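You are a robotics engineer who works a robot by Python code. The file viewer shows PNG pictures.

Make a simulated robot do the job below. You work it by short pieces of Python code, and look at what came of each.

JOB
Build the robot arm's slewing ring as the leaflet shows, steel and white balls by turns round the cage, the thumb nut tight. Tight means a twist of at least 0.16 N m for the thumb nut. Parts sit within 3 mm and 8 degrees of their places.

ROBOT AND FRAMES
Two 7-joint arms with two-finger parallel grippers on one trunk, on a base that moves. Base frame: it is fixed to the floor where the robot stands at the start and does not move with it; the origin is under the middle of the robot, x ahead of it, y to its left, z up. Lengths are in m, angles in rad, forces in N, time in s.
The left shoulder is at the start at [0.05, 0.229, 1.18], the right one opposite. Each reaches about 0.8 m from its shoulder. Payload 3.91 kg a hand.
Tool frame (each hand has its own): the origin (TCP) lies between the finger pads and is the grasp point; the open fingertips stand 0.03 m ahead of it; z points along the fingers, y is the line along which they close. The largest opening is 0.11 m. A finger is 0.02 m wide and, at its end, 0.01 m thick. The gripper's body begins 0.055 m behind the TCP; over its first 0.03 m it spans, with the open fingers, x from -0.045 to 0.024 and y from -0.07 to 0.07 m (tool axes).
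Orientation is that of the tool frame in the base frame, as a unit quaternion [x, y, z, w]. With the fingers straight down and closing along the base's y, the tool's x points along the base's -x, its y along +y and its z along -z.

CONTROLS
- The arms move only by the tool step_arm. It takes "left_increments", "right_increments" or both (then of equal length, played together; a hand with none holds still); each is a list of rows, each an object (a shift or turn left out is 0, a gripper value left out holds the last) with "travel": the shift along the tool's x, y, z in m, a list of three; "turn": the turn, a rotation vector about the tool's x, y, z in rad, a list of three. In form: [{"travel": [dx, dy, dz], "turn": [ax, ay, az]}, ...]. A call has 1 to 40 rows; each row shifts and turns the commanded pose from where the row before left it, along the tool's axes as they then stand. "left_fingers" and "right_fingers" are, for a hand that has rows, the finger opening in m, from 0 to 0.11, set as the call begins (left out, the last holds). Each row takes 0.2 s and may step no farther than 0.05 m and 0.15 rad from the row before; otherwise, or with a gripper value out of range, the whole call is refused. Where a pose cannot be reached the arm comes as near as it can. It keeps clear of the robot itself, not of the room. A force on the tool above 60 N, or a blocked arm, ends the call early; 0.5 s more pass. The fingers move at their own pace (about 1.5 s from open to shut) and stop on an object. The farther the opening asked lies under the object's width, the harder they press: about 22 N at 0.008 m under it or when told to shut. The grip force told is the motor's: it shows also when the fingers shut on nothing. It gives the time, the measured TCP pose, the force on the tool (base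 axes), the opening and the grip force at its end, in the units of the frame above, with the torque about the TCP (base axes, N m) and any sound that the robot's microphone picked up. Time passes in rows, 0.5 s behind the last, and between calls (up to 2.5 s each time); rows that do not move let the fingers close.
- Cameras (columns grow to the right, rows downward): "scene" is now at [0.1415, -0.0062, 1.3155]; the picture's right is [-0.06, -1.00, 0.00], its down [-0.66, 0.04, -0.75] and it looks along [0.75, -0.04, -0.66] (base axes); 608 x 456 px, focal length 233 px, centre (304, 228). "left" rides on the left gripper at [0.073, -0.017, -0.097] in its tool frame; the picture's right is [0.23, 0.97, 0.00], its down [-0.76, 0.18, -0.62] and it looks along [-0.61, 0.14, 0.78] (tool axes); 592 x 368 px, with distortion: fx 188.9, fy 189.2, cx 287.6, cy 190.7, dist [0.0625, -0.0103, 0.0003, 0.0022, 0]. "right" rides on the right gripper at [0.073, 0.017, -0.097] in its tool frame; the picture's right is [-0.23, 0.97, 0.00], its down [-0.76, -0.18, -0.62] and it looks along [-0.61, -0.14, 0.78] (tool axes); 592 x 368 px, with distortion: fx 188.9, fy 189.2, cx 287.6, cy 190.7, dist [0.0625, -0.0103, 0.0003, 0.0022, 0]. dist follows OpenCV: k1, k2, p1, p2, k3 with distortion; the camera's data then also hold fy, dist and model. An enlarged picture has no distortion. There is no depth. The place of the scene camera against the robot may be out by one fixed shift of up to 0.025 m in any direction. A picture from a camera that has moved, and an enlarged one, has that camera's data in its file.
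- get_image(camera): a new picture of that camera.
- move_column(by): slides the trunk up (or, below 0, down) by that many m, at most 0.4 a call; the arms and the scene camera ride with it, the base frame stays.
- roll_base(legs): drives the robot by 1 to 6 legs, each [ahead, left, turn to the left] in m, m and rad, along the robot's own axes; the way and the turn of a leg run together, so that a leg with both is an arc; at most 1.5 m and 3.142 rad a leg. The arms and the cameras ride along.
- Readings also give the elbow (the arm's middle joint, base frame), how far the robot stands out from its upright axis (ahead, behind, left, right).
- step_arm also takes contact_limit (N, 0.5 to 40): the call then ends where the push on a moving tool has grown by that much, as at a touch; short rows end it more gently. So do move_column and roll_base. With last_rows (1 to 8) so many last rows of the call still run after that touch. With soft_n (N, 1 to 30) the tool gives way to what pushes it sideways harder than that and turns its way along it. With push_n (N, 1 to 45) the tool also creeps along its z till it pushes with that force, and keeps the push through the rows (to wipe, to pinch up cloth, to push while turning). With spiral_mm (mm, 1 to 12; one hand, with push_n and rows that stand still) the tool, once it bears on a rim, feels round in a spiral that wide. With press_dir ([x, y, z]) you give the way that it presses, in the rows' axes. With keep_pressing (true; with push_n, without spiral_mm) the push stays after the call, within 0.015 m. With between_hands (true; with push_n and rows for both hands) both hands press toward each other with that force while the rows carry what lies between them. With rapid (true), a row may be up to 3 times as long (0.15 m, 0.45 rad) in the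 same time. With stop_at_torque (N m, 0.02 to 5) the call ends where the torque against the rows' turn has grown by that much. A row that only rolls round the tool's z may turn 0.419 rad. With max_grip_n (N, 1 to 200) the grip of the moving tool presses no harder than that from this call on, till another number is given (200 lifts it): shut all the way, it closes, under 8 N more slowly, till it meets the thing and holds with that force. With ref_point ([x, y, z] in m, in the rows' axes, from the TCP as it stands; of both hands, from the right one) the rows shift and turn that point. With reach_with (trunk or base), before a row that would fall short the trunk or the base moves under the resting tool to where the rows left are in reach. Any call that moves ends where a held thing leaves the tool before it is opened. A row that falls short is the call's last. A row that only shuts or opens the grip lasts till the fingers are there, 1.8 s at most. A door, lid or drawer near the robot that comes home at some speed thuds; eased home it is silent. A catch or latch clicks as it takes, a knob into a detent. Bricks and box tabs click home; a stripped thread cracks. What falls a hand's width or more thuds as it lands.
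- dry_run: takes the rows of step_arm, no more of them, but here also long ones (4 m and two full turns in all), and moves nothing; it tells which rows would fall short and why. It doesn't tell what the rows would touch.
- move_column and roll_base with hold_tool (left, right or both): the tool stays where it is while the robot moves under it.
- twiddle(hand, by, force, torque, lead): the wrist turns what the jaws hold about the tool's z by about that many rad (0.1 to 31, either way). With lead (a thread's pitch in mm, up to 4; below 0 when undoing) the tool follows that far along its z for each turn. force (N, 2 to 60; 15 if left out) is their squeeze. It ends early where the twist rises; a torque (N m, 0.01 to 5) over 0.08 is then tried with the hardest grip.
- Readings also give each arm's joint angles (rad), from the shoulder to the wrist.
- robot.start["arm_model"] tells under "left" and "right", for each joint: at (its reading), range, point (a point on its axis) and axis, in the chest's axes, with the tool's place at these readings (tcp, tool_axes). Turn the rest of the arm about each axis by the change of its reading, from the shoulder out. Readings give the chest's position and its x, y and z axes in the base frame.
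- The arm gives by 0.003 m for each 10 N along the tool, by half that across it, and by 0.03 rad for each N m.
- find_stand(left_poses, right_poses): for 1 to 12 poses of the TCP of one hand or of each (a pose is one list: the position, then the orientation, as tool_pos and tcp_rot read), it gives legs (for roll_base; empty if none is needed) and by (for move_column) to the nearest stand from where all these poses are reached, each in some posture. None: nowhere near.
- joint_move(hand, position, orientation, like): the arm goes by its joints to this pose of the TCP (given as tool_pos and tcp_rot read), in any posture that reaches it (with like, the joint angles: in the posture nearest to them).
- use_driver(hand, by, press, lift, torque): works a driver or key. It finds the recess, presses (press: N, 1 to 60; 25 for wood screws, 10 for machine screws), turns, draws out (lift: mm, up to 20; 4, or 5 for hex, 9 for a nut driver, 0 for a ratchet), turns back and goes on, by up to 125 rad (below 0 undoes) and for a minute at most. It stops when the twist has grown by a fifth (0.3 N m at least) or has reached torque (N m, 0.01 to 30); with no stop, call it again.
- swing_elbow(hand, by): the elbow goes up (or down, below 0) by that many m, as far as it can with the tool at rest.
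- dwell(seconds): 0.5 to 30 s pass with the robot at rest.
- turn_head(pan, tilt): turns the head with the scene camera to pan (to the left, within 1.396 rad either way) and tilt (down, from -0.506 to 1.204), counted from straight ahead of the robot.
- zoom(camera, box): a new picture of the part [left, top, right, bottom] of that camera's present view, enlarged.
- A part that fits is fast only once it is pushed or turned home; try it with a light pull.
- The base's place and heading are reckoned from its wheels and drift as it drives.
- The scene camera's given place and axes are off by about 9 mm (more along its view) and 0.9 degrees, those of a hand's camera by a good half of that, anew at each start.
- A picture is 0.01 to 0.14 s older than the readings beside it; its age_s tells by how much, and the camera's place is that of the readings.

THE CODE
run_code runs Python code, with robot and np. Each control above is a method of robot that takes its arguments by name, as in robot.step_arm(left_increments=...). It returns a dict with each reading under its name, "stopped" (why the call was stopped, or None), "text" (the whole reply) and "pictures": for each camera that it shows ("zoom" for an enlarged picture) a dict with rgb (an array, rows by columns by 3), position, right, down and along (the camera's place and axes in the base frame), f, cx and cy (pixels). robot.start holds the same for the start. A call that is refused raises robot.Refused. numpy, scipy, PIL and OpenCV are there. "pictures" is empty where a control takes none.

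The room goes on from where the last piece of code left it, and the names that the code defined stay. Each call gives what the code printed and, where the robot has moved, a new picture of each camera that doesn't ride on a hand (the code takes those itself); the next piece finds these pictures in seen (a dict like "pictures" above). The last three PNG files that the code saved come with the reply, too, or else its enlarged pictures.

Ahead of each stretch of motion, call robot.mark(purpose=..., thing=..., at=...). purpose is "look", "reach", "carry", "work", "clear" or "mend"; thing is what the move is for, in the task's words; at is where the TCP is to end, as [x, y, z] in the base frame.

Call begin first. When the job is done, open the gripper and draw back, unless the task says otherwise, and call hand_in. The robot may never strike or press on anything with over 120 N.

Request:
begin()

```text
The code runs in /workdir/runs/start0.
time: 0.0
left_tool_pos: [0.3209, 0.1467, 1.1139]
left_tcp_rot: [-0.001, 1.0, -0.001, 0.0]
left_ft_force: [0.1, -0.7, -0.3]
left_wrist_torque: [-0.04, -0.01, 0.02]
left_grip_width: 0.1096
left_grip_force: 0.1
left_joint angles: [1.71, 0.777, -1.251, 2.215, -1.23, 1.836, -1.639]
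left_elbow: [0.2809, 0.4332, 1.2207]
right_tool_pos: [0.3265, -0.1333, 1.1333]
right_tcp_rot: [0.0, 1.0, 0.0, 0.0]
right_ft_force: [0.4, -0.3, -0.1]
right_wrist_torque: [0.01, -0.01, 0.01]
right_grip_width: 0.1098
right_grip_force: 0.0
right_joint angles: [1.662, 0.682, -1.141, 2.147, -1.229, 1.932, -1.597]
right_elbow: [0.2977, -0.4117, 1.2122]
trunk travel left (down, up): [-0.4, 0.103]
robot x, y, heading: [-0.0003, 0.0025, 0.001]
stands out: [0.376, 0.295, 0.499, 0.478]
chest position: [-0.0004, 0.0, 1.1795]
chest axes: [[1.0, 0.0, 0.0], [0.0, 1.0, 0.0], [0.0, 0.0, 1.0]]
head pan, tilt: [-0.056, 0.723]
at 0 s; pictures: scene
```

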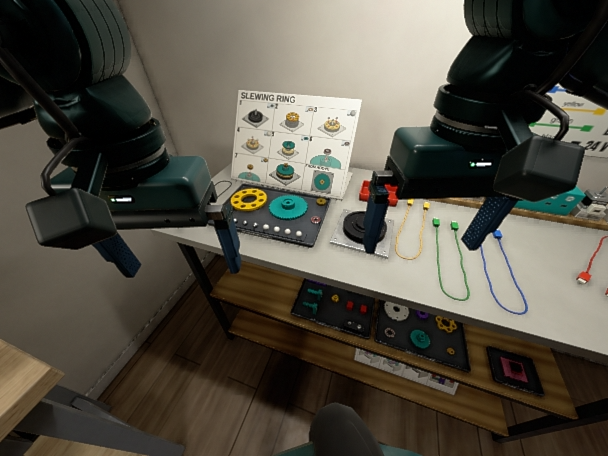

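```python
from PIL import Image
import json
print(robot.start.keys())
print({k:v for k,v in robot.start['pictures']['scene'].items() if k!='rgb'})
print(robot.start['arm_model'])
z1=robot.zoom(camera='scene', box=[225,85,370,200])
Image.fromarray(z1['pictures']['zoom']['rgb']).save('z1.png')
z2=robot.zoom(camera='scene', box=[215,175,335,255])
Image.fromarray(z2['pictures']['zoom']['rgb']).save('z2.png')
z3=robot.zoom(camera='scene', box=[320,175,430,265])
Image.fromarray(z3['pictures']['zoom']['rgb']).save('z3.png')
print(z1['text'])
```

```text
dict_keys(['stopped', 'text', 'time', 'left_tool_pos', 'left_tcp_rot', 'left_ft_force', 'left_wrist_torque', 'left_grip_width', 'left_grip_force', 'left_joint angles', 'left_elbow', 'right_tool_pos', 'right_tcp_rot', 'right_ft_force', 'right_wrist_torque', 'right_grip_width', 'right_grip_force', 'right_joint angles', 'right_elbow', 'trunk travel left (down, up)', 'robot x, y, heading', 'stands out', 'chest position', 'chest axes', 'head pan, tilt', 'pictures', 'arm_model'])
{'position': array([ 0.1415, -0.0062,  1.3155]), 'right': array([-0.0556, -0.9985,  0.    ]), 'down': array([-0.6607,  0.0368, -0.7498]), 'along': array([ 0.7486, -0.0417, -0.6617]), 'f': 232.8, 'cx': 304.0, 'cy': 228.0, 'age_s': 0.016}
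{'left': {'at': [1.70955, 0.77667, -1.25105, 2.21447, -1.23098, 1.83539, -1.63939], 'range': [[-1.15192, 2.96706], [-0.40143, 2.56563], [-2.56563, 2.56563], [0.03491, 2.51327], [-2.86234, 2.86234], [-2.00713, 2.00713], [-3.00197, 3.00197]], 'point': [[0.05, 0.1646, 0.0], [0.05, 0.229, 0.0], [0.1157, 0.2942, 0.0092], [0.2813, 0.4328, 0.0386], [0.3065, 0.3435, 0.0704], [0.3205, 0.1472, 0.1241], [0.3205, 0.1471, 0.0691]], 'axis': [[0.0, -1.0, 0.0], [-0.1383, 0.0, 0.9904], [-0.7063, -0.701, -0.0986], [0.3496, -0.2242, -0.9097], [-0.0685, 0.9622, -0.2635], [0.9975, 0.0708, -0.0006], [0.0005, 0.002, 1.0]], 'slides': [False, False, False, False, False, False, False], 'tcp': [0.3204, 0.1468, -0.0659], 'tool_axes': [[-1.0, -0.0023, 0.0005], [-0.0023, 1.0, -0.002], [-0.0005, -0.002, -1.0]]}, 'right': {'at': [1.66225, 0.6819, -1.14127, 2.14763, -1.22854, 1.93138, -1.59715], 'range': [[-1.15192, 2.96706], [-0.40143, 2.56563], [-2.56563, 2.56563], [0.03491, 2.51327], [-2.86234, 2.86234], [-2.00713, 2.00713], [-3.00197, 3.00197]], 'point': [[0.05, -0.1646, 0.0], [0.05, -0.229, 0.0], [0.1219, -0.2876, 0.0066], [0.3003, -0.4103, 0.0313], [0.3215, -0.3233, 0.0715], [0.3265, -0.1325, 0.1434], [0.3265, -0.1325, 0.0884]], 'axis': [[0.0, -1.0, 0.0], [0.0913, 0.0, -0.9958], [0.7732, -0.6302, 0.0709], [-0.3444, -0.3233, 0.8814], [0.0248, 0.9354, 0.3528], [-0.9996, 0.0265, -0.0001], [0.0001, -0.0001, -1.0]], 'slides': [False, False, False, False, False, False, False], 'tcp': [0.3265, -0.1325, -0.0466], 'tool_axes': [[-1.0, 0.0001, -0.0001], [0.0001, 1.0, -0.0001], [0.0001, -0.0001, -1.0]]}}
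3.97 times; it has an f, cx and cy of its own
at 0 s; pictures: z1.png, z2.png, z3.png
```

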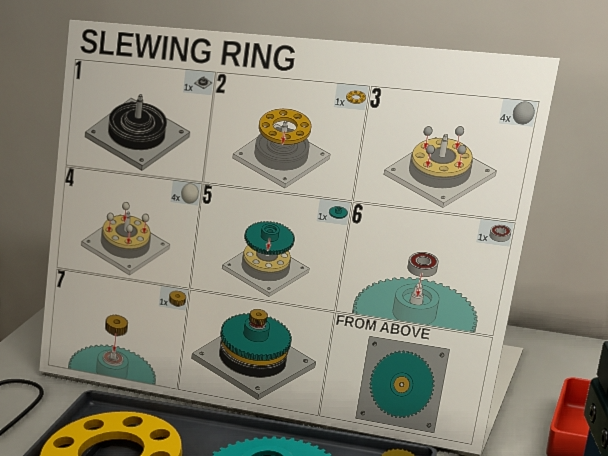

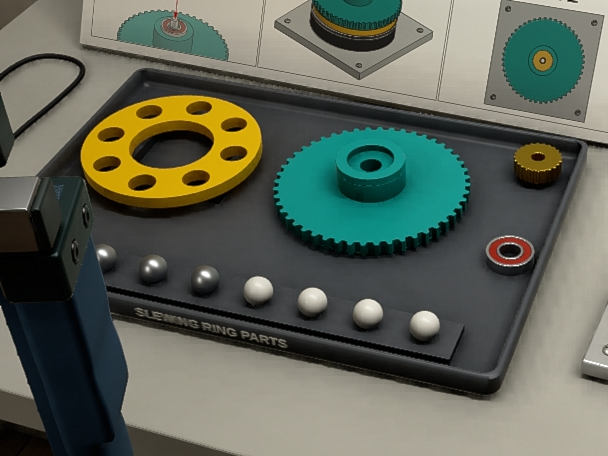

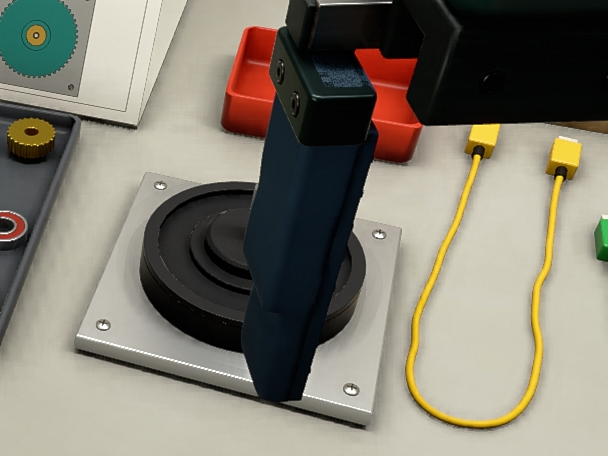

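```python
def zm(cam, box, name, up=1):
    z=robot.zoom(camera=cam, box=box)['pictures']['zoom']
    im=Image.fromarray(z['rgb'])
    if up!=1: im=im.resize((int(im.width*up),int(im.height*up)),Image.LANCZOS)
    im.save(name); return z
a=zm('scene',[236,96,316,156],'a.png',2)
b=zm('scene',[280,100,360,160],'b.png',2)
c=zm('scene',[228,140,348,200],'c.png',2)
```

```text
at 0 s; pictures: a.png, b.png, c.png
```

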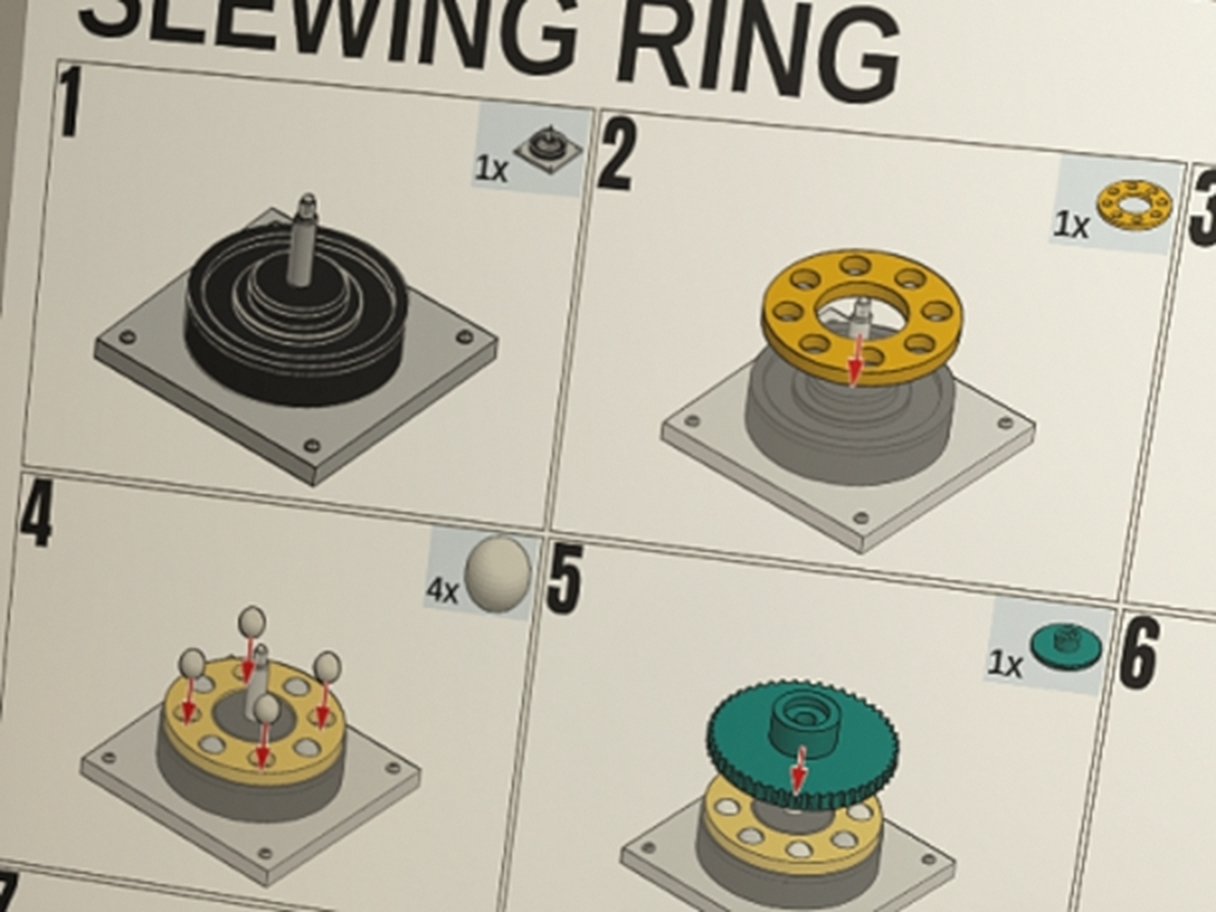

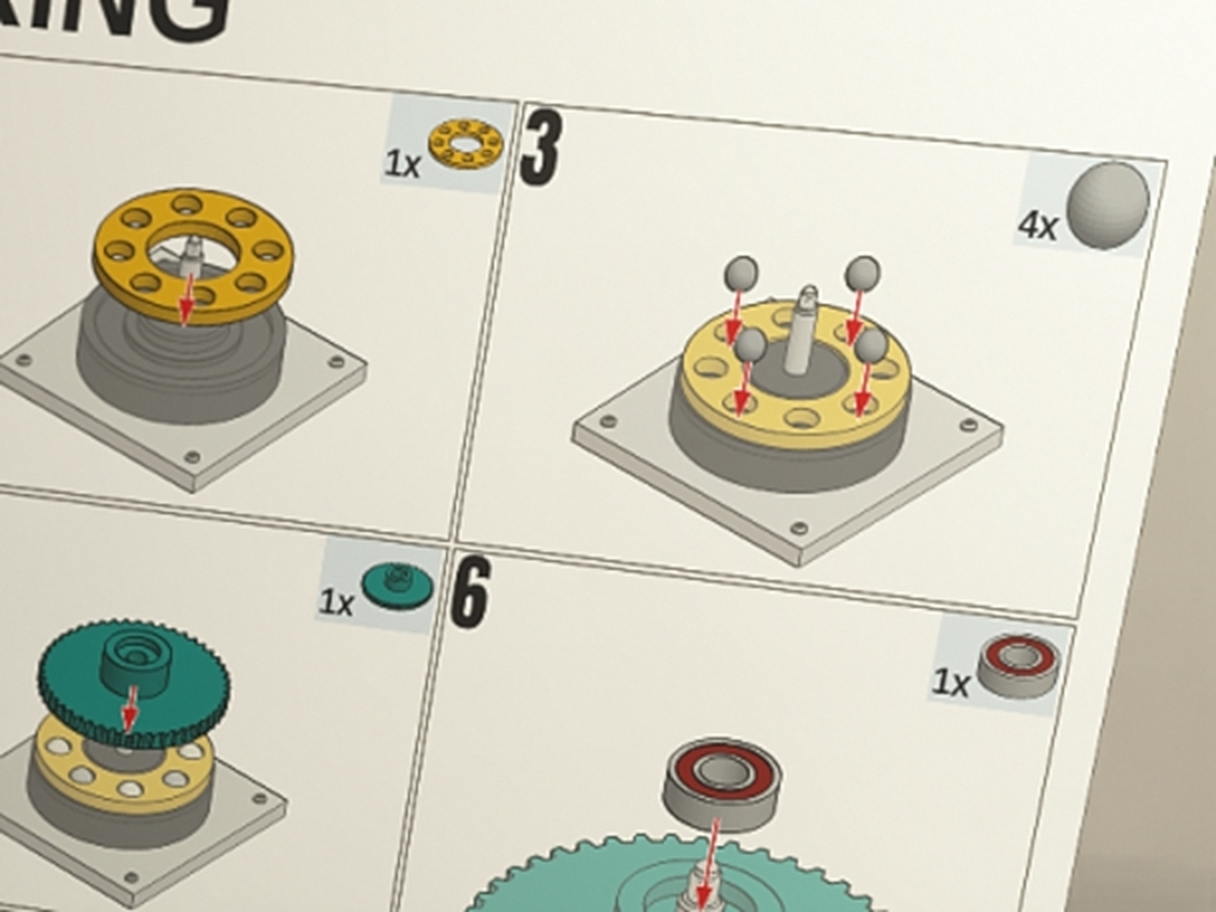

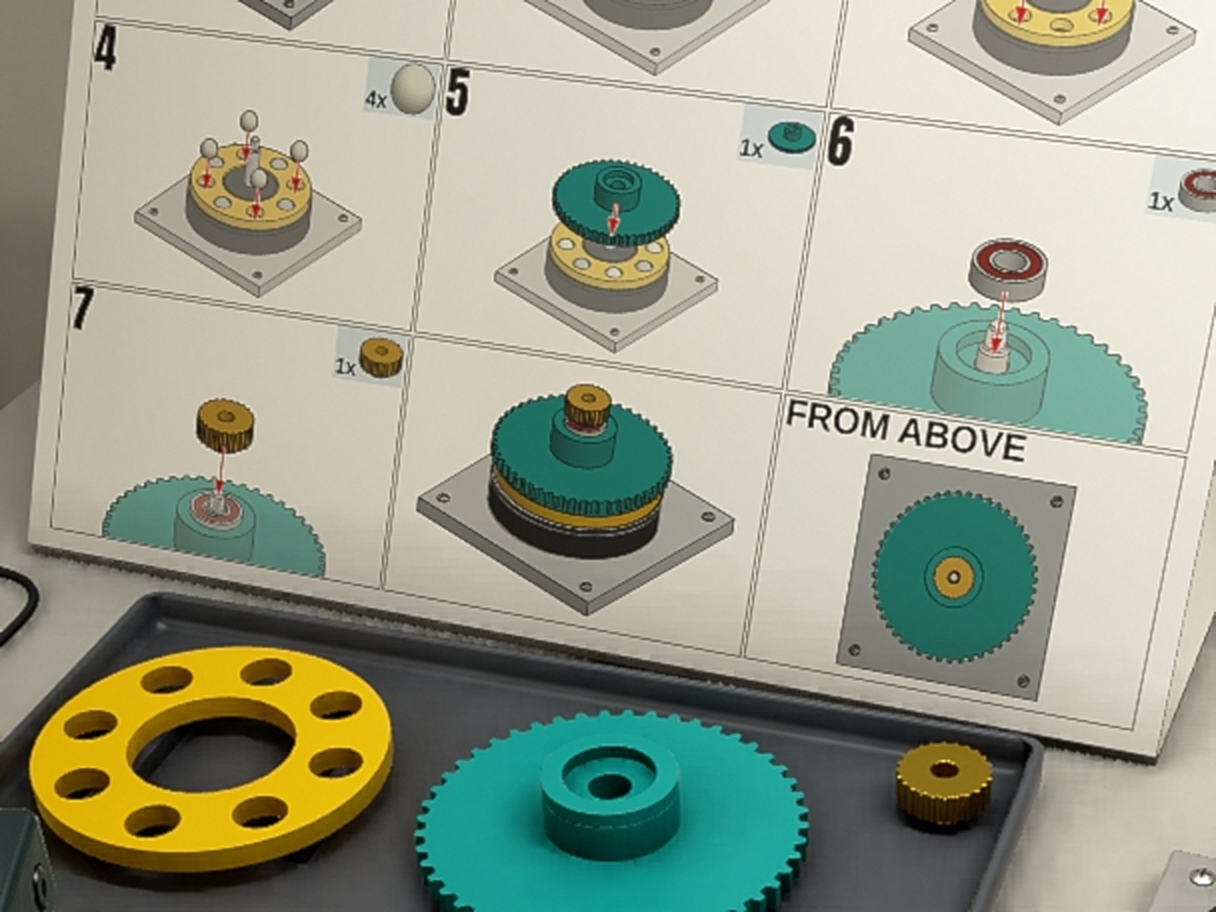

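```python
L0=robot.get_image(camera='left')['pictures']['left']
R0=robot.get_image(camera='right')['pictures']['right']
S0=robot.get_image(camera='scene')['pictures']['scene']
for n,p in (('L0',L0),('R0',R0),('S0',S0)):
    print({k:v for k,v in p.items() if k!='rgb'})
    im=Image.fromarray(p['rgb']); im.resize((im.width*2,im.height*2),Image.LANCZOS).save(n+'.png')
```

```text
{'position': array([0.2464, 0.1302, 1.2112]), 'right': array([-0.2307,  0.973 , -0.0023]), 'down': array([0.7619, 0.182 , 0.6216]), 'along': array([ 0.6052,  0.1416, -0.7833]), 'f': 188.9, 'cx': 287.6, 'cy': 190.7, 'fy': 189.2, 'dist': array([ 0.0625, -0.0103,  0.0003,  0.0022,  0.    ]), 'model': 'radial', 'age_s': 0.038}
{'position': array([ 0.2532, -0.1152,  1.2299]), 'right': array([0.2271, 0.9739, 0.0015]), 'down': array([ 0.7608, -0.1783,  0.6241]), 'along': array([ 0.608 , -0.1405, -0.7813]), 'f': 188.9, 'cx': 287.6, 'cy': 190.7, 'fy': 189.2, 'dist': array([ 0.0625, -0.0103,  0.0003,  0.0022,  0.    ]), 'model': 'radial', 'age_s': 0.038}
{'position': array([ 0.1415, -0.0062,  1.3155]), 'right': array([-0.0556, -0.9985,  0.    ]), 'down': array([-0.6607,  0.0368, -0.7498]), 'along': array([ 0.7486, -0.0417, -0.6617]), 'f': 232.8, 'cx': 304.0, 'cy': 228.0, 'age_s': 0.016}
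at 0 s; pictures: L0.png, R0.png, S0.png
```

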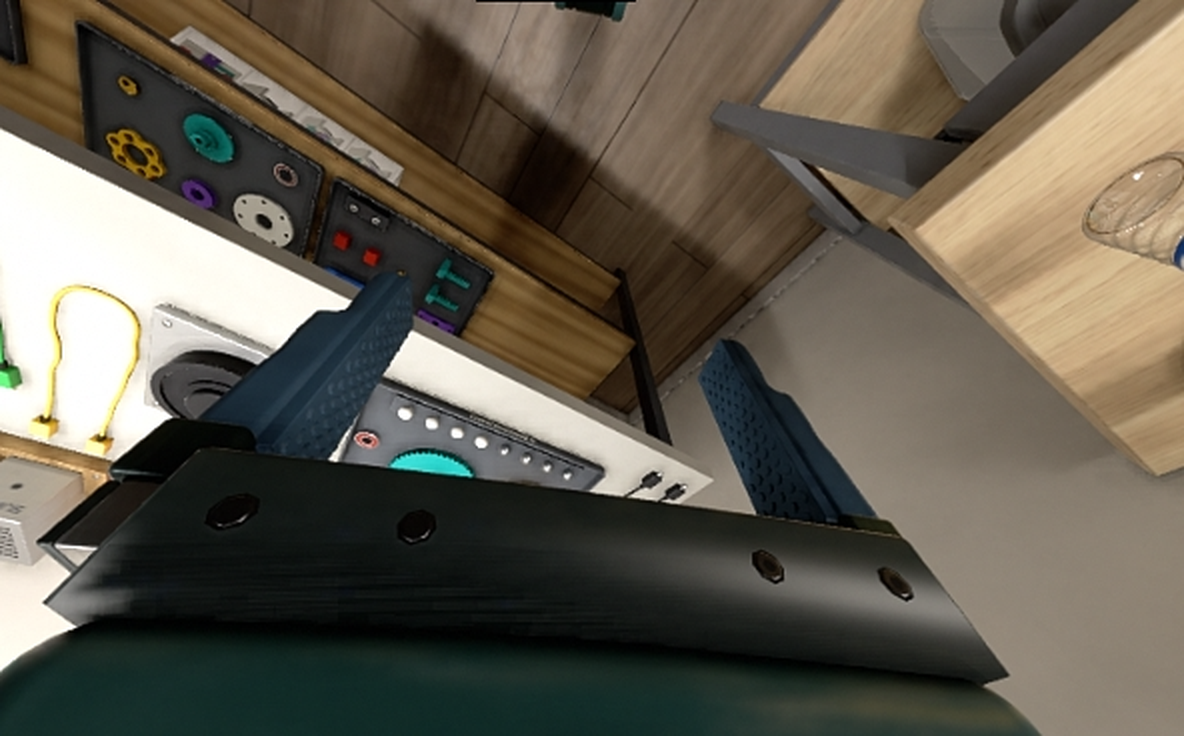

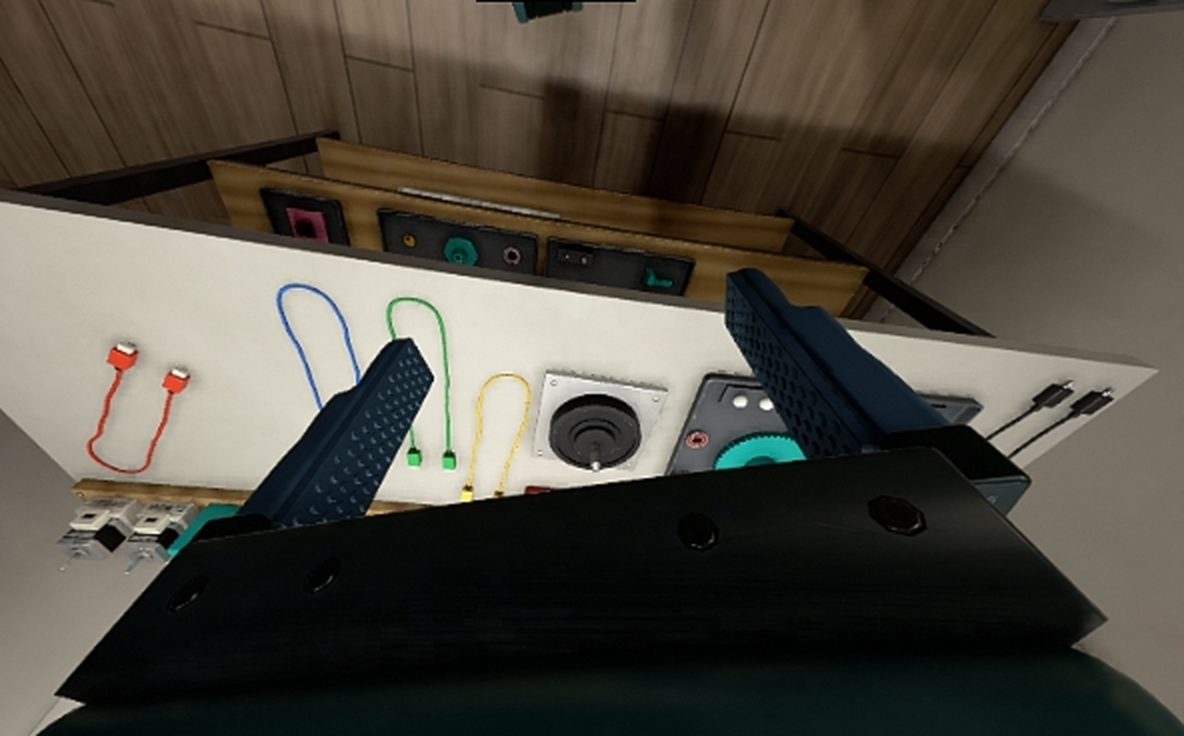

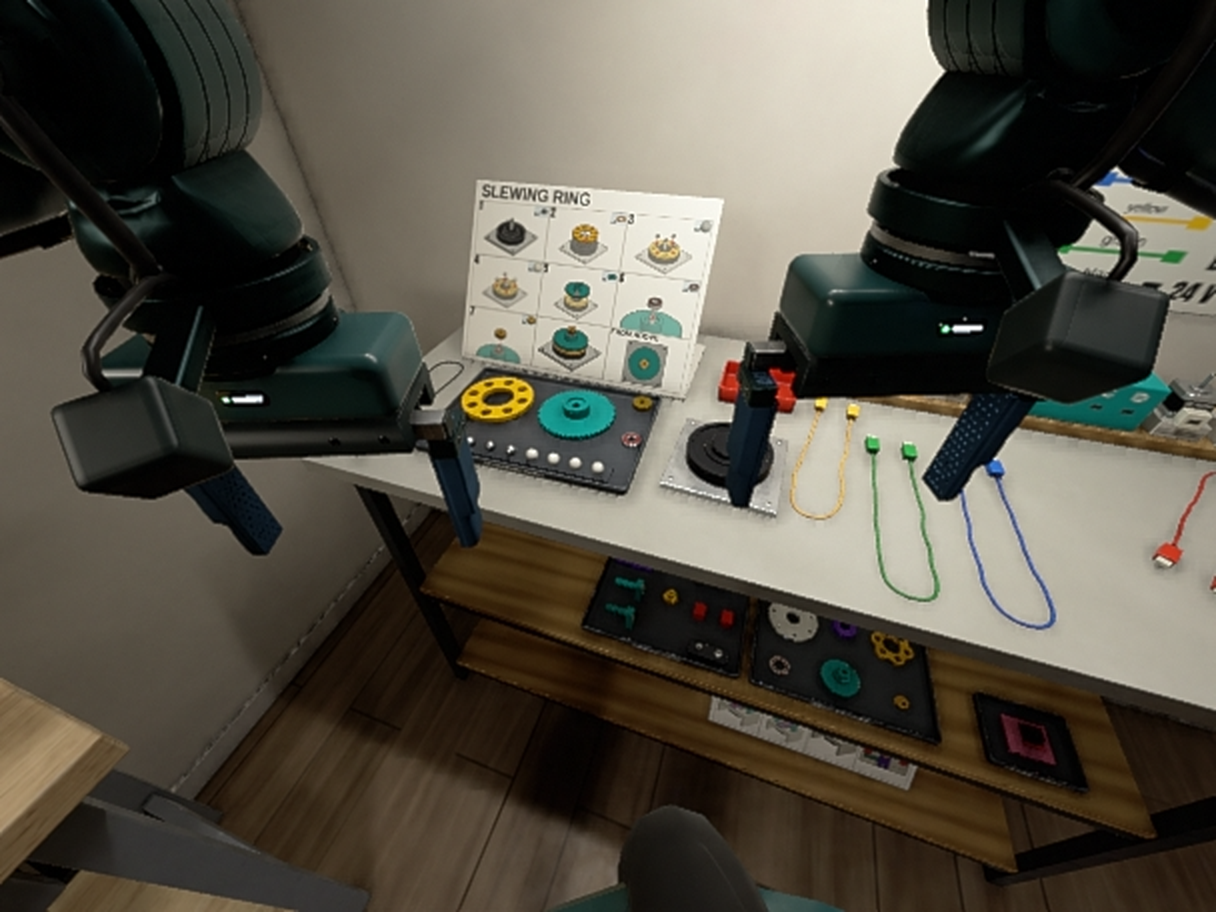

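```python
import cv2
from scipy.spatial.transform import Rotation as Rot
def ray(p,u,v):
    if 'dist' in p and p['dist'] is not None:
        K=np.array([[p['f'],0,p['cx']],[0,p.get('fy',p['f']),p['cy']],[0,0,1.]])
        x,y=cv2.undistortPointsIter(np.array([[[u,v]]],float),K,np.array(p['dist']),None,None,(3,50,1e-9))[0,0]
    else:
        x=(u-p['cx'])/p['f']; y=(v-p['cy'])/p.get('fy',p['f'])
    d=x*p['right']+y*p['down']+p['along']
    return np.array(p['position']),d/np.linalg.norm(d)
def onz(p,u,v,z):
    o,d=ray(p,u,v); return o+d*(z-o[2])/d[2]
def tri(rays):
    A=np.zeros((3,3));b=np.zeros(3)
    for o,d in rays:
        M=np.eye(3)-np.outer(d,d);A+=M;b+=M@o
    X=np.linalg.solve(A,b)
    return X,[float(np.linalg.norm(np.cross(X-o,d))) for o,d in rays]
def proj(p,X):
    X=np.atleast_2d(X)-p['position']
    x=X@p['right']/(X@p['along']); y=X@p['down']/(X@p['along'])
    if 'dist' in p and p['dist'] is not None:
        k1,k2,p1,p2,k3=p['dist']; r2=x*x+y*y; k=1+k1*r2+k2*r2*r2+k3*r2**3
        x,y=x*k+2*p1*x*y+p2*(r2+2*x*x), y*k+p1*(r2+2*y*y)+2*p2*x*y
    return np.c_[p['f']*x+p['cx'],p.get('fy',p['f'])*y+p['cy']]
ZR=zm('right',[255,165,405,255],'a.png',2)
ZL=zm('left',[165,175,315,255],'b.png',2)
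ZS=zm('scene',[215,175,335,265],'c.png',2)
for p in (ZR,ZL,ZS): print({k:v for k,v in p.items() if k!='rgb'},p['rgb'].shape)
```

```text
{'position': array([ 0.2532, -0.1152,  1.2299]), 'right': array([0.2271, 0.9739, 0.0015]), 'down': array([ 0.7608, -0.1783,  0.6241]), 'along': array([ 0.608 , -0.1405, -0.7813]), 'f': 761.2, 'cx': 130.9, 'cy': 109.9, 'age_s': 0.038} (373, 592, 3)
{'position': array([0.2464, 0.1302, 1.2112]), 'right': array([-0.2307,  0.973 , -0.0023]), 'down': array([0.7619, 0.182 , 0.6216]), 'along': array([ 0.6052,  0.1416, -0.7833]), 'f': 758.0, 'cx': 482.4, 'cy': 90.2, 'age_s': 0.038} (373, 592, 3)
{'position': array([ 0.1415, -0.0062,  1.3155]), 'right': array([-0.0556, -0.9985,  0.    ]), 'down': array([-0.6607,  0.0368, -0.7498]), 'along': array([ 0.7486, -0.0417, -0.6617]), 'f': 1179.6, 'cx': 450.9, 'cy': 268.5, 'age_s': 0.016} (456, 608, 3)
at 0 s; pictures: a.png, b.png, c.png
```

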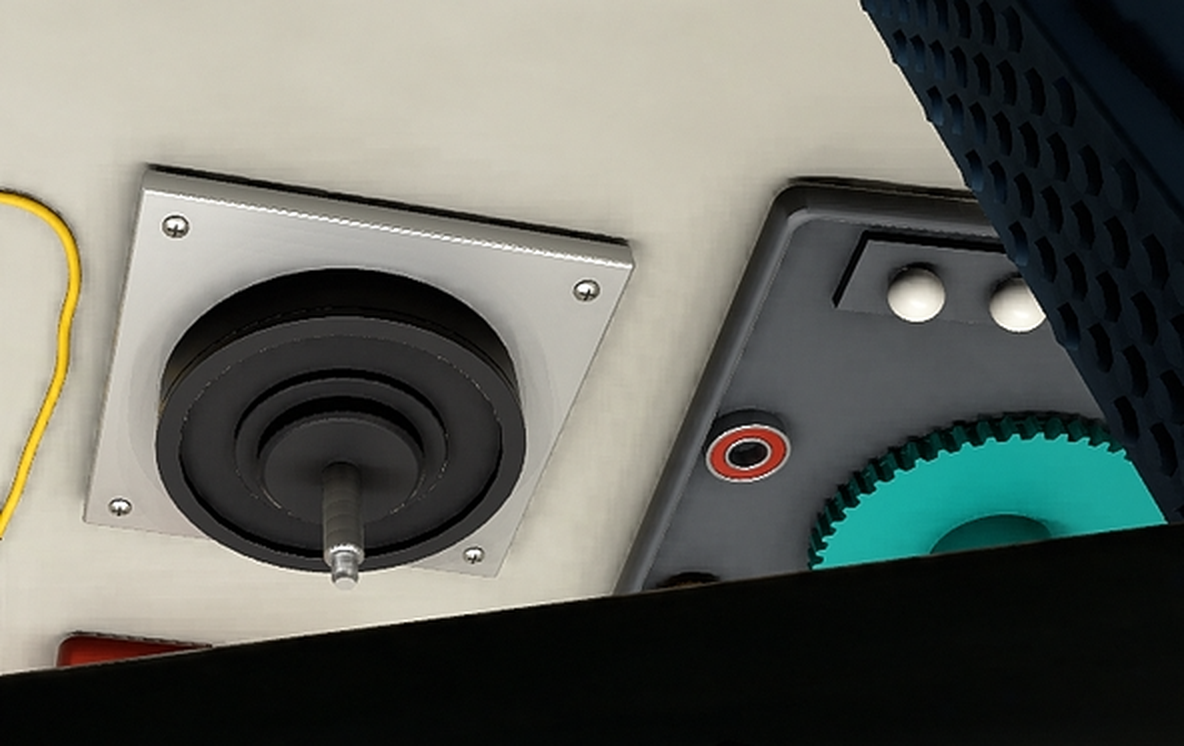

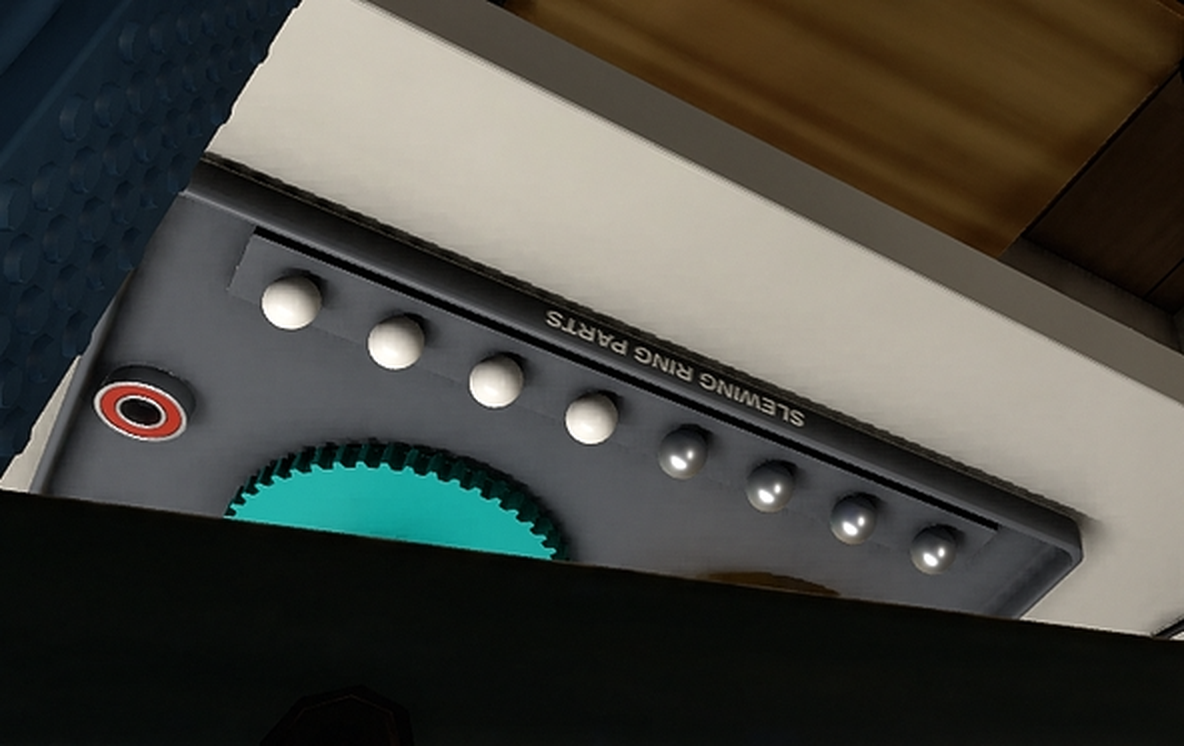

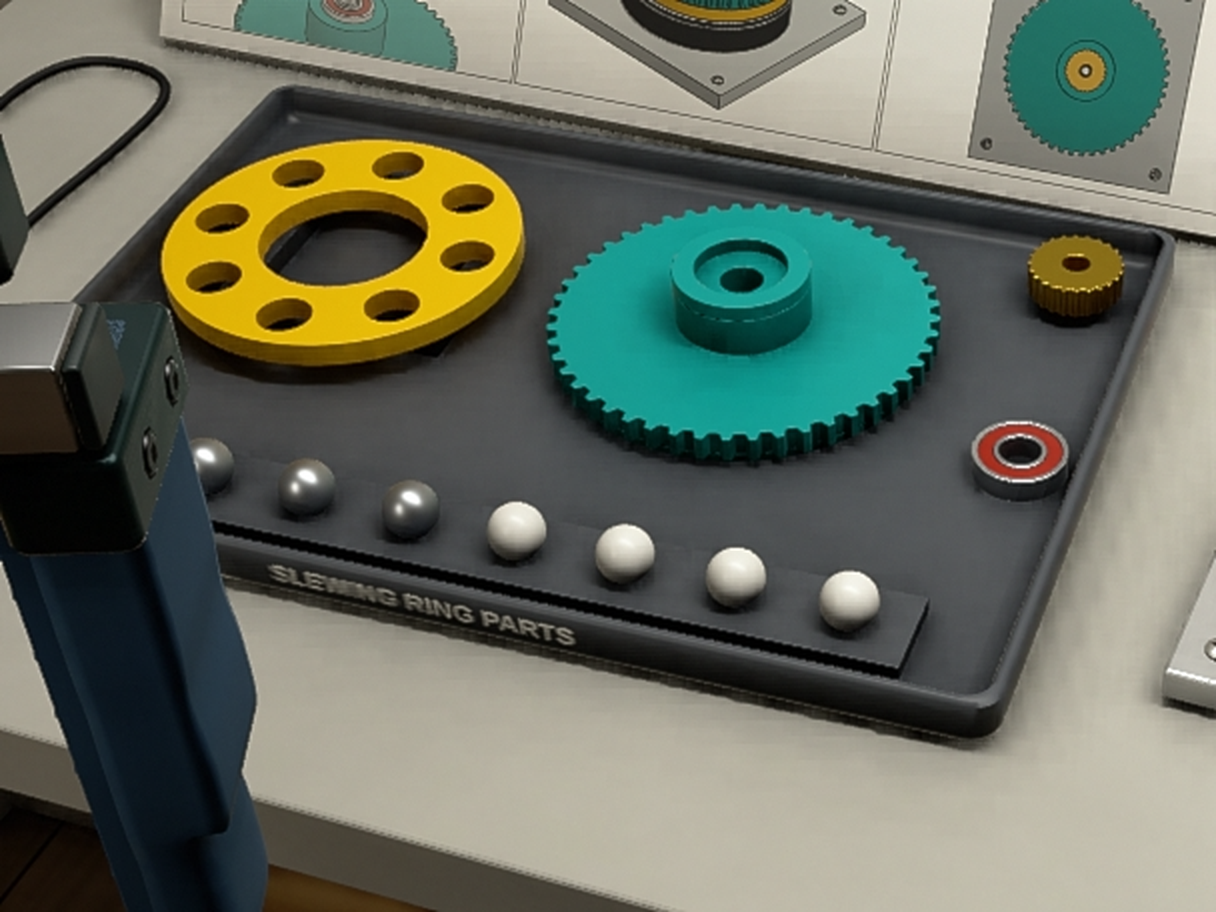

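```python
def r2(p,u,v,up=2): return ray(p,(u+.5)/up-.5,(v+.5)/up-.5)
pts={'w1':((916,294),(291,302),(849,601)),'bear':((748,452),(141,408),(1020,452)),'w2':((1019,304),(396,342),(736,577))}
for k,(a,b,c) in pts.items():
    print(k,'RL',tri([r2(ZR,*a),r2(ZL,*b)]),'\n   all',tri([r2(ZR,*a),r2(ZL,*b),r2(ZS,*c)]))
Z3=z3['pictures']['zoom']
for k,(a,c) in {'sNR':((175,226),(351,389)),'sNL':((586,290),(103,324)),'sFR':((120,508),(379,233)),'sFL':((473,555),(160,185))}.items():
    print(k,tri([r2(ZR,*a),ray(Z3,*c)]))
```

```text
w1 RL (array([0.58986547, 0.00721976, 0.88666127]), [0.002043355850422719, 0.0020433558504223764]) 
   all (array([ 0.58953039, -0.00134206,  0.89080934]), [0.007656934510701129, 0.010159079640666153, 0.01693827314465167])
bear RL (array([ 0.65434697, -0.0429884 ,  0.88140912]), [0.002251030493334851, 0.002251030493335015]) 
   all (array([ 0.65512633, -0.05174444,  0.88457697]), [0.00863294804138307, 0.010060763793117817, 0.0177615277277109])
w2 RL (array([0.60008156, 0.03724156, 0.88687683]), [0.002598540149074108, 0.0025985401490741336]) 
   all (array([0.59902508, 0.02832744, 0.89182112]), [0.007397261910296518, 0.01089046818825457, 0.0172388807975754])
sNR (array([ 0.4405582, -0.1777828,  0.9837491]), [0.0013187689994914981, 0.0013187689994913886])
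sNL (array([ 0.49905778, -0.09429313,  0.96340893]), [0.0008106425330614193, 0.0008106425330615746])
sFR (array([ 0.50177676, -0.20483569,  1.00592195]), [0.001350195221475065, 0.00135019522147505])
sFL (array([ 0.57802892, -0.13299812,  0.9739022 ]), [0.0025658917055583308, 0.0025658917055581144])
at 0 s; pictures: none, as the robot has not moved
```

```python
np.set_printoptions(precision=4,suppress=True,linewidth=160)
def oz(p,u,v,z,up=2): return onz(p,(u+.5)/up-.5,(v+.5)/up-.5,z)
print('balls L');
for uv in [(291,302),(396,342),(496,381),(591,419),(683,454),(770,487),(853,519),(933,550)]: print(oz(ZL,*uv,0.8867))
print('screws R')
for uv in [(175,226),(586,290),(120,508),(473,555)]: print(oz(ZR,*uv,0.882))
print('post',oz(ZR,341,476,0.905))
print('bench edge R',oz(R0,0,201,0.872),oz(R0,600,290,0.872),oz(R0,1158,369,0.872))
print('bench edge L',oz(L0,0,127,0.872),oz(L0,712,481,0.872))
print('scene'); 
for n,uv,z in [('w1',(849,601),.8867),('bear',(1020,452),.8814),('nut',(1076,262),.892),('gear',(741,266),.905),('cage',(343,238),.892),('leafL',(160,40),.872),('trayFR',(1170,235),.882),('trayNR',(995,705),.882),('trayFL',(285,88),.882)]: print(n,oz(ZS,*uv,z))
print('leaflet bottom',oz(S0,463,360,.872),oz(S0,686,398,.872))
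print('other table',oz(S0,128,748,.85),oz(S0,0,678,.85), tri([r2(S0,128,748),r2(L0,890,221)]))
```

```text
balls L
[0.5869 0.0077 0.8867]
[0.5965 0.0376 0.8867]
[0.6064 0.0674 0.8867]
[0.6167 0.097  0.8867]
[0.6263 0.1269 0.8867]
[0.6357 0.1564 0.8867]
[0.6453 0.1856 0.8867]
[0.655  0.215  0.8867]
screws R
[ 0.5202 -0.2032  0.882 ]
[ 0.5728 -0.0882  0.882 ]
[ 0.6363 -0.2543  0.882 ]
[ 0.6891 -0.1395  0.882 ]
post [ 0.6123 -0.1729  0.905 ]
bench edge R [ 0.2363 -0.601   0.872 ] [ 0.4215 -0.1287  0.872 ] [0.6581 0.4396 0.872 ]
bench edge L [ 0.3791 -0.2606  0.872 ] [0.6381 0.421  0.872 ]
scene
w1 [ 0.6019 -0.0176  0.8867]
bear [ 0.6681 -0.0697  0.8814]
nut [ 0.7476 -0.0944  0.892 ]
gear [0.7325 0.0097 0.905 ]
cage [0.7737 0.1361 0.892 ]
leafL [0.9389 0.2269 0.872 ]
trayFR [ 0.7754 -0.1286  0.882 ]
trayNR [ 0.5656 -0.0537  0.882 ]
trayFL [0.8843 0.1714 0.882 ]
leaflet bottom [0.9324 0.2239 0.872 ] [ 0.7842 -0.1723  0.872 ]
other table [0.303  0.4102 0.85  ] [0.3732 0.5792 0.85  ] (array([0.28  , 0.3612, 0.9149]), [0.0070297421436512604, 0.007029742143651397])
at 0 s; pictures: none, as the robot has not moved
```

```python
print('left table foot',oz(L0,715,115,0), oz(S0,368,905,0), oz(L0,812,215,0))
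print('bench foot L',oz(S0,462,678,0),oz(L0,622,272,0),oz(R0,790,212,0))
print('bench foot R',oz(S0,990,880,0),oz(R0,337,133,0))
print('shelf1 L corner',tri([r2(L0,633,348),r2(R0,868,268)]))
print('shelf2 L corner',tri([r2(L0,620,290),r2(R0,795,220)]))
print('shelf1 R corner',tri([r2(S0,1150,835),r2(R0,208,160)]))
print('bench corner',tri([r2(L0,712,481),r2(R0,1158,369)]))
print('base nose', oz(S0,668,808,0.3), oz(S0,668,808,0.6))
def downq(yaw):
    return (Rot.from_euler('z',yaw)*Rot.from_quat([0,1,0,0])).as_quat()
th=-0.378
P=[[0.76,0.16,0.91],[0.655,0.215,0.91],[0.587,0.008,0.91],[0.735,-0.069,0.91],[0.608,-0.171,0.93],[0.608,-0.171,1.03],[0.72,0.035,0.92]]
print(robot.find_stand(left_poses=[list(p)+list(downq(th)) for p in P]))
```

```text
left table foot [0.2501 0.4942 0.    ] [0.2754 0.4781 0.    ] [0.4086 0.8818 0.    ]
bench foot L [0.7251 0.3684 0.    ] [0.6957 0.391  0.    ] [0.722  0.4367 0.    ]
bench foot R [ 0.2414 -0.8152 -0.    ] [ 0.2404 -0.7643  0.    ]
shelf1 L corner (array([0.6649, 0.3566, 0.5152]), [0.001678291323084671, 0.0016782913230844907])
shelf2 L corner (array([0.6648, 0.355 , 0.2152]), [0.001863601654124741, 0.0018636016541246898])
shelf1 R corner (array([ 0.2327, -0.6841,  0.5649]), [0.012099798072609363, 0.012099798072609236])
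bench corner (array([0.6382, 0.4181, 0.8807]), [0.006666017457437874, 0.006666017457437817])
base nose [ 0.3422 -0.1233  0.3   ] [ 0.2829 -0.0887  0.6   ]
{'stopped': None, 'text': 'legs: [[0.15, -0.075, 0.0], [0.0, 0.0, -0.524]]\nby: 0.0', 'legs': [[0.15, -0.075, 0.0], [0.0, 0.0, -0.524]], 'by': 0.0, 'pictures': {}}
at 0 s; pictures: scene
```

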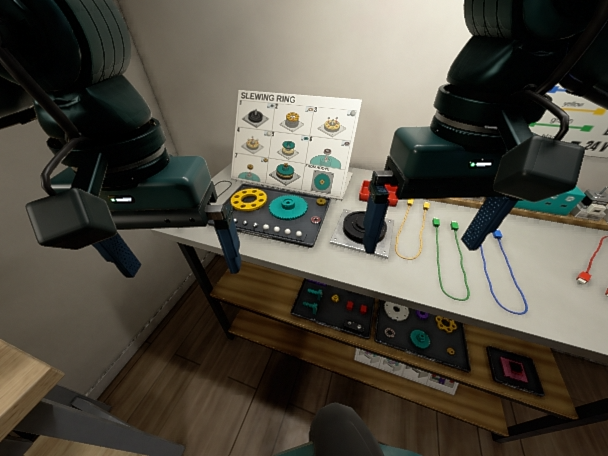

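```python
a=zm('scene',[200,340,480,456],'a.png',1.5)
b=zm('left',[180,0,420,110],'b.png',1.5)
c=zm('right',[180,0,420,110],'c.png',1.5)
for z in (0,0.2,0.4,0.8): print(z,oz(L0,590,20,z),oz(R0,550,22,z),oz(S0,668,808,z))
```

```text
0 [0.1565 0.1378 0.    ] [ 0.1617 -0.1546  0.    ] [ 0.4016 -0.1578  0.    ]
0.2 [0.1714 0.1365 0.2   ] [ 0.1766 -0.1482  0.2   ] [ 0.362  -0.1348  0.2   ]
0.4 [0.1862 0.1353 0.4   ] [ 0.1915 -0.1418  0.4   ] [ 0.3225 -0.1117  0.4   ]
0.8 [0.2159 0.1328 0.8   ] [ 0.2212 -0.129   0.8   ] [ 0.2434 -0.0656  0.8   ]
at 0 s; pictures: a.png, b.png, c.png
```

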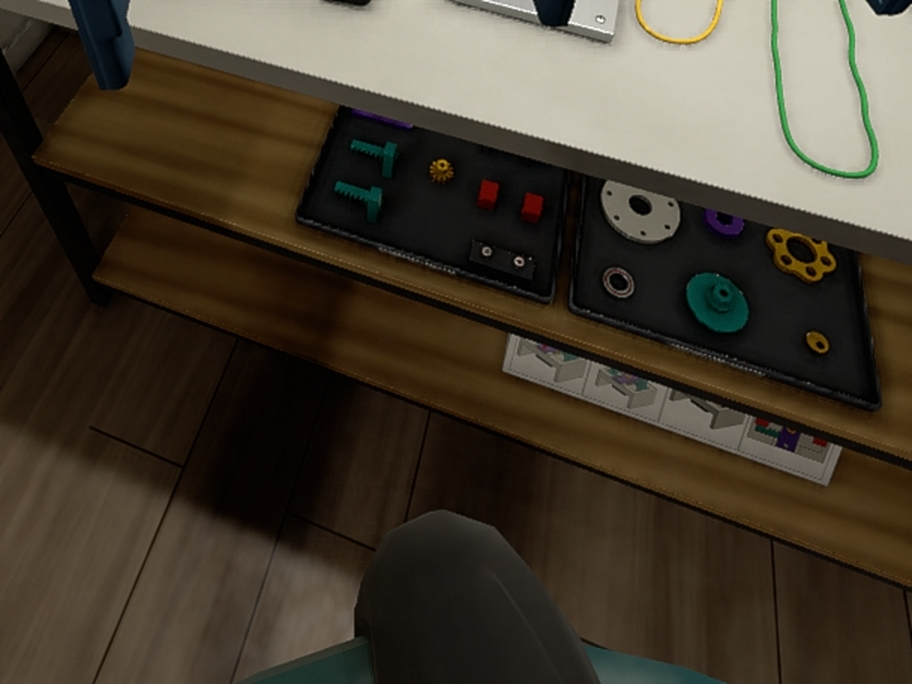

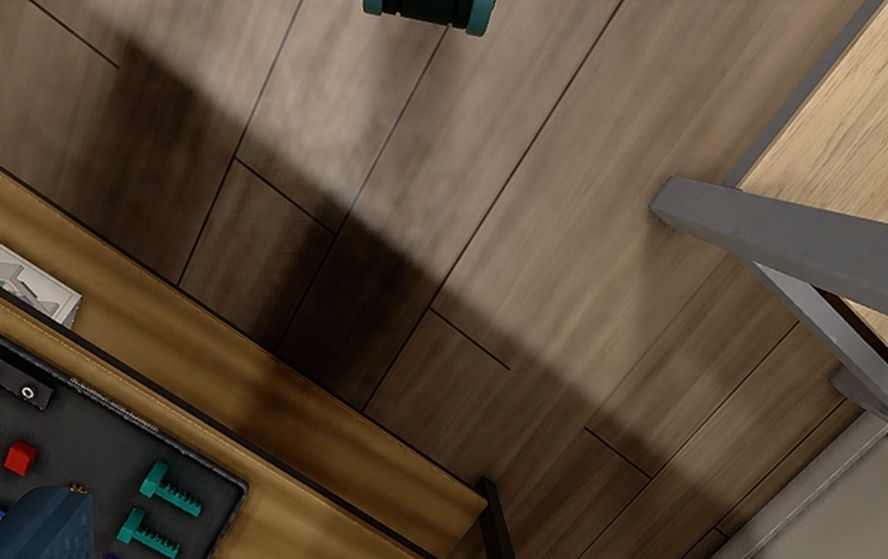

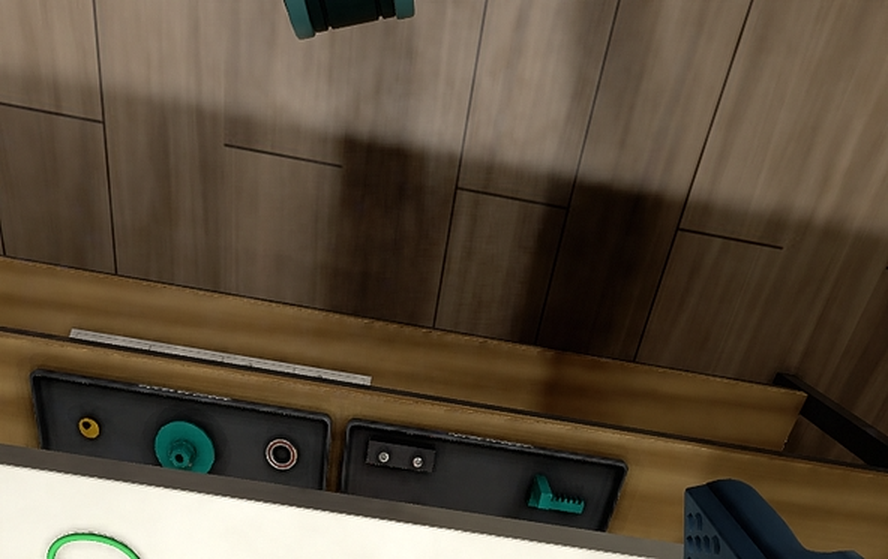

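```python
robot.mark(purpose='reach', thing='cage', at=[0.76,0.16,0.91])
r=robot.roll_base(legs=[[0.192,-0.006,-0.378]])
print(r['text'])
```

```text
time: 1.9
left_tool_pos: [0.5323, -0.0221, 1.1136]
left_tcp_rot: [0.185, 0.983, -0.001, 0.0]
left_ft_force: [0.4, 0.0, 0.7]
left_wrist_torque: [0.0, 0.0, 0.0]
left_grip_width: 0.1096
left_grip_force: 0.2
left_joint angles: [1.71, 0.777, -1.251, 2.215, -1.23, 1.836, -1.639]
left_elbow: [0.603, 0.2605, 1.2173]
right_tool_pos: [0.4381, -0.2829, 1.1331]
right_tcp_rot: [0.187, 0.982, 0.0, 0.0]
right_ft_force: [0.4, 0.1, 0.1]
right_wrist_torque: [0.03, 0.01, 0.03]
right_grip_width: 0.1098
right_grip_force: 0.1
right_joint angles: [1.662, 0.682, -1.141, 2.149, -1.229, 1.932, -1.597]
right_elbow: [0.3131, -0.5303, 1.2114]
trunk travel left (down, up): [-0.4, 0.103]
robot x, y, heading: [0.1811, -0.0419, -0.369]
stands out: [0.376, 0.295, 0.499, 0.479]
chest position: [0.1821, -0.0414, 1.18]
chest axes: [[0.9308, -0.3656, -0.0005], [0.3656, 0.9308, 0.0002], [0.0004, -0.0004, 1.0]]
head pan, tilt: [-0.056, 0.723]
at 2 s; pictures: scene
```

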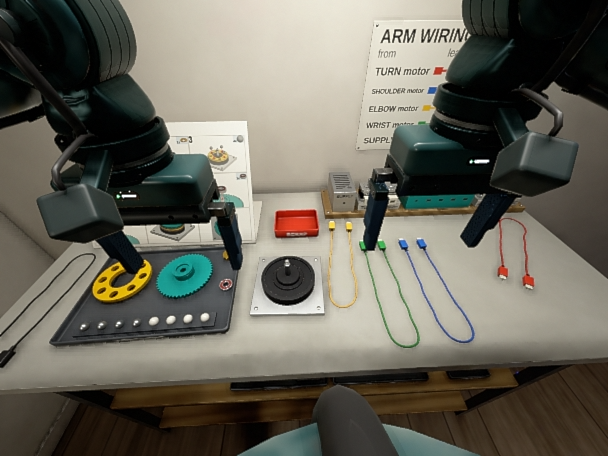

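```python
ST1=r
L1=robot.get_image(camera='left')['pictures']['left']
R1=robot.get_image(camera='right')['pictures']['right']
for n,p in (('a',L1),('b',R1)):
    print({k:v for k,v in p.items() if k!='rgb'})
    im=Image.fromarray(p['rgb']); im.resize((im.width*2,im.height*2),Image.LANCZOS).save(n+'.png')
S1base=zm('scene',[240,245,341,321],'c.png',2)
```

```text
{'position': array([ 0.4596, -0.0104,  1.2126]), 'right': array([ 0.1436,  0.9896, -0.0023]), 'down': array([ 0.7753, -0.1111,  0.6218]), 'along': array([ 0.615 , -0.0911, -0.7832]), 'f': 188.9, 'cx': 287.6, 'cy': 190.7, 'fy': 189.2, 'dist': array([ 0.0625, -0.0103,  0.0003,  0.0022,  0.    ]), 'model': 'radial', 'age_s': 0.024}
{'position': array([ 0.3755, -0.2409,  1.2301]), 'right': array([ 0.5675,  0.8234, -0.001 ]), 'down': array([ 0.644 , -0.443 ,  0.6237]), 'along': array([ 0.5131, -0.3546, -0.7817]), 'f': 188.9, 'cx': 287.6, 'cy': 190.7, 'fy': 189.2, 'dist': array([ 0.0625, -0.0103,  0.0003,  0.0022,  0.    ]), 'model': 'radial', 'age_s': 0.023}
at 2 s; pictures: a.png, b.png, c.png
```

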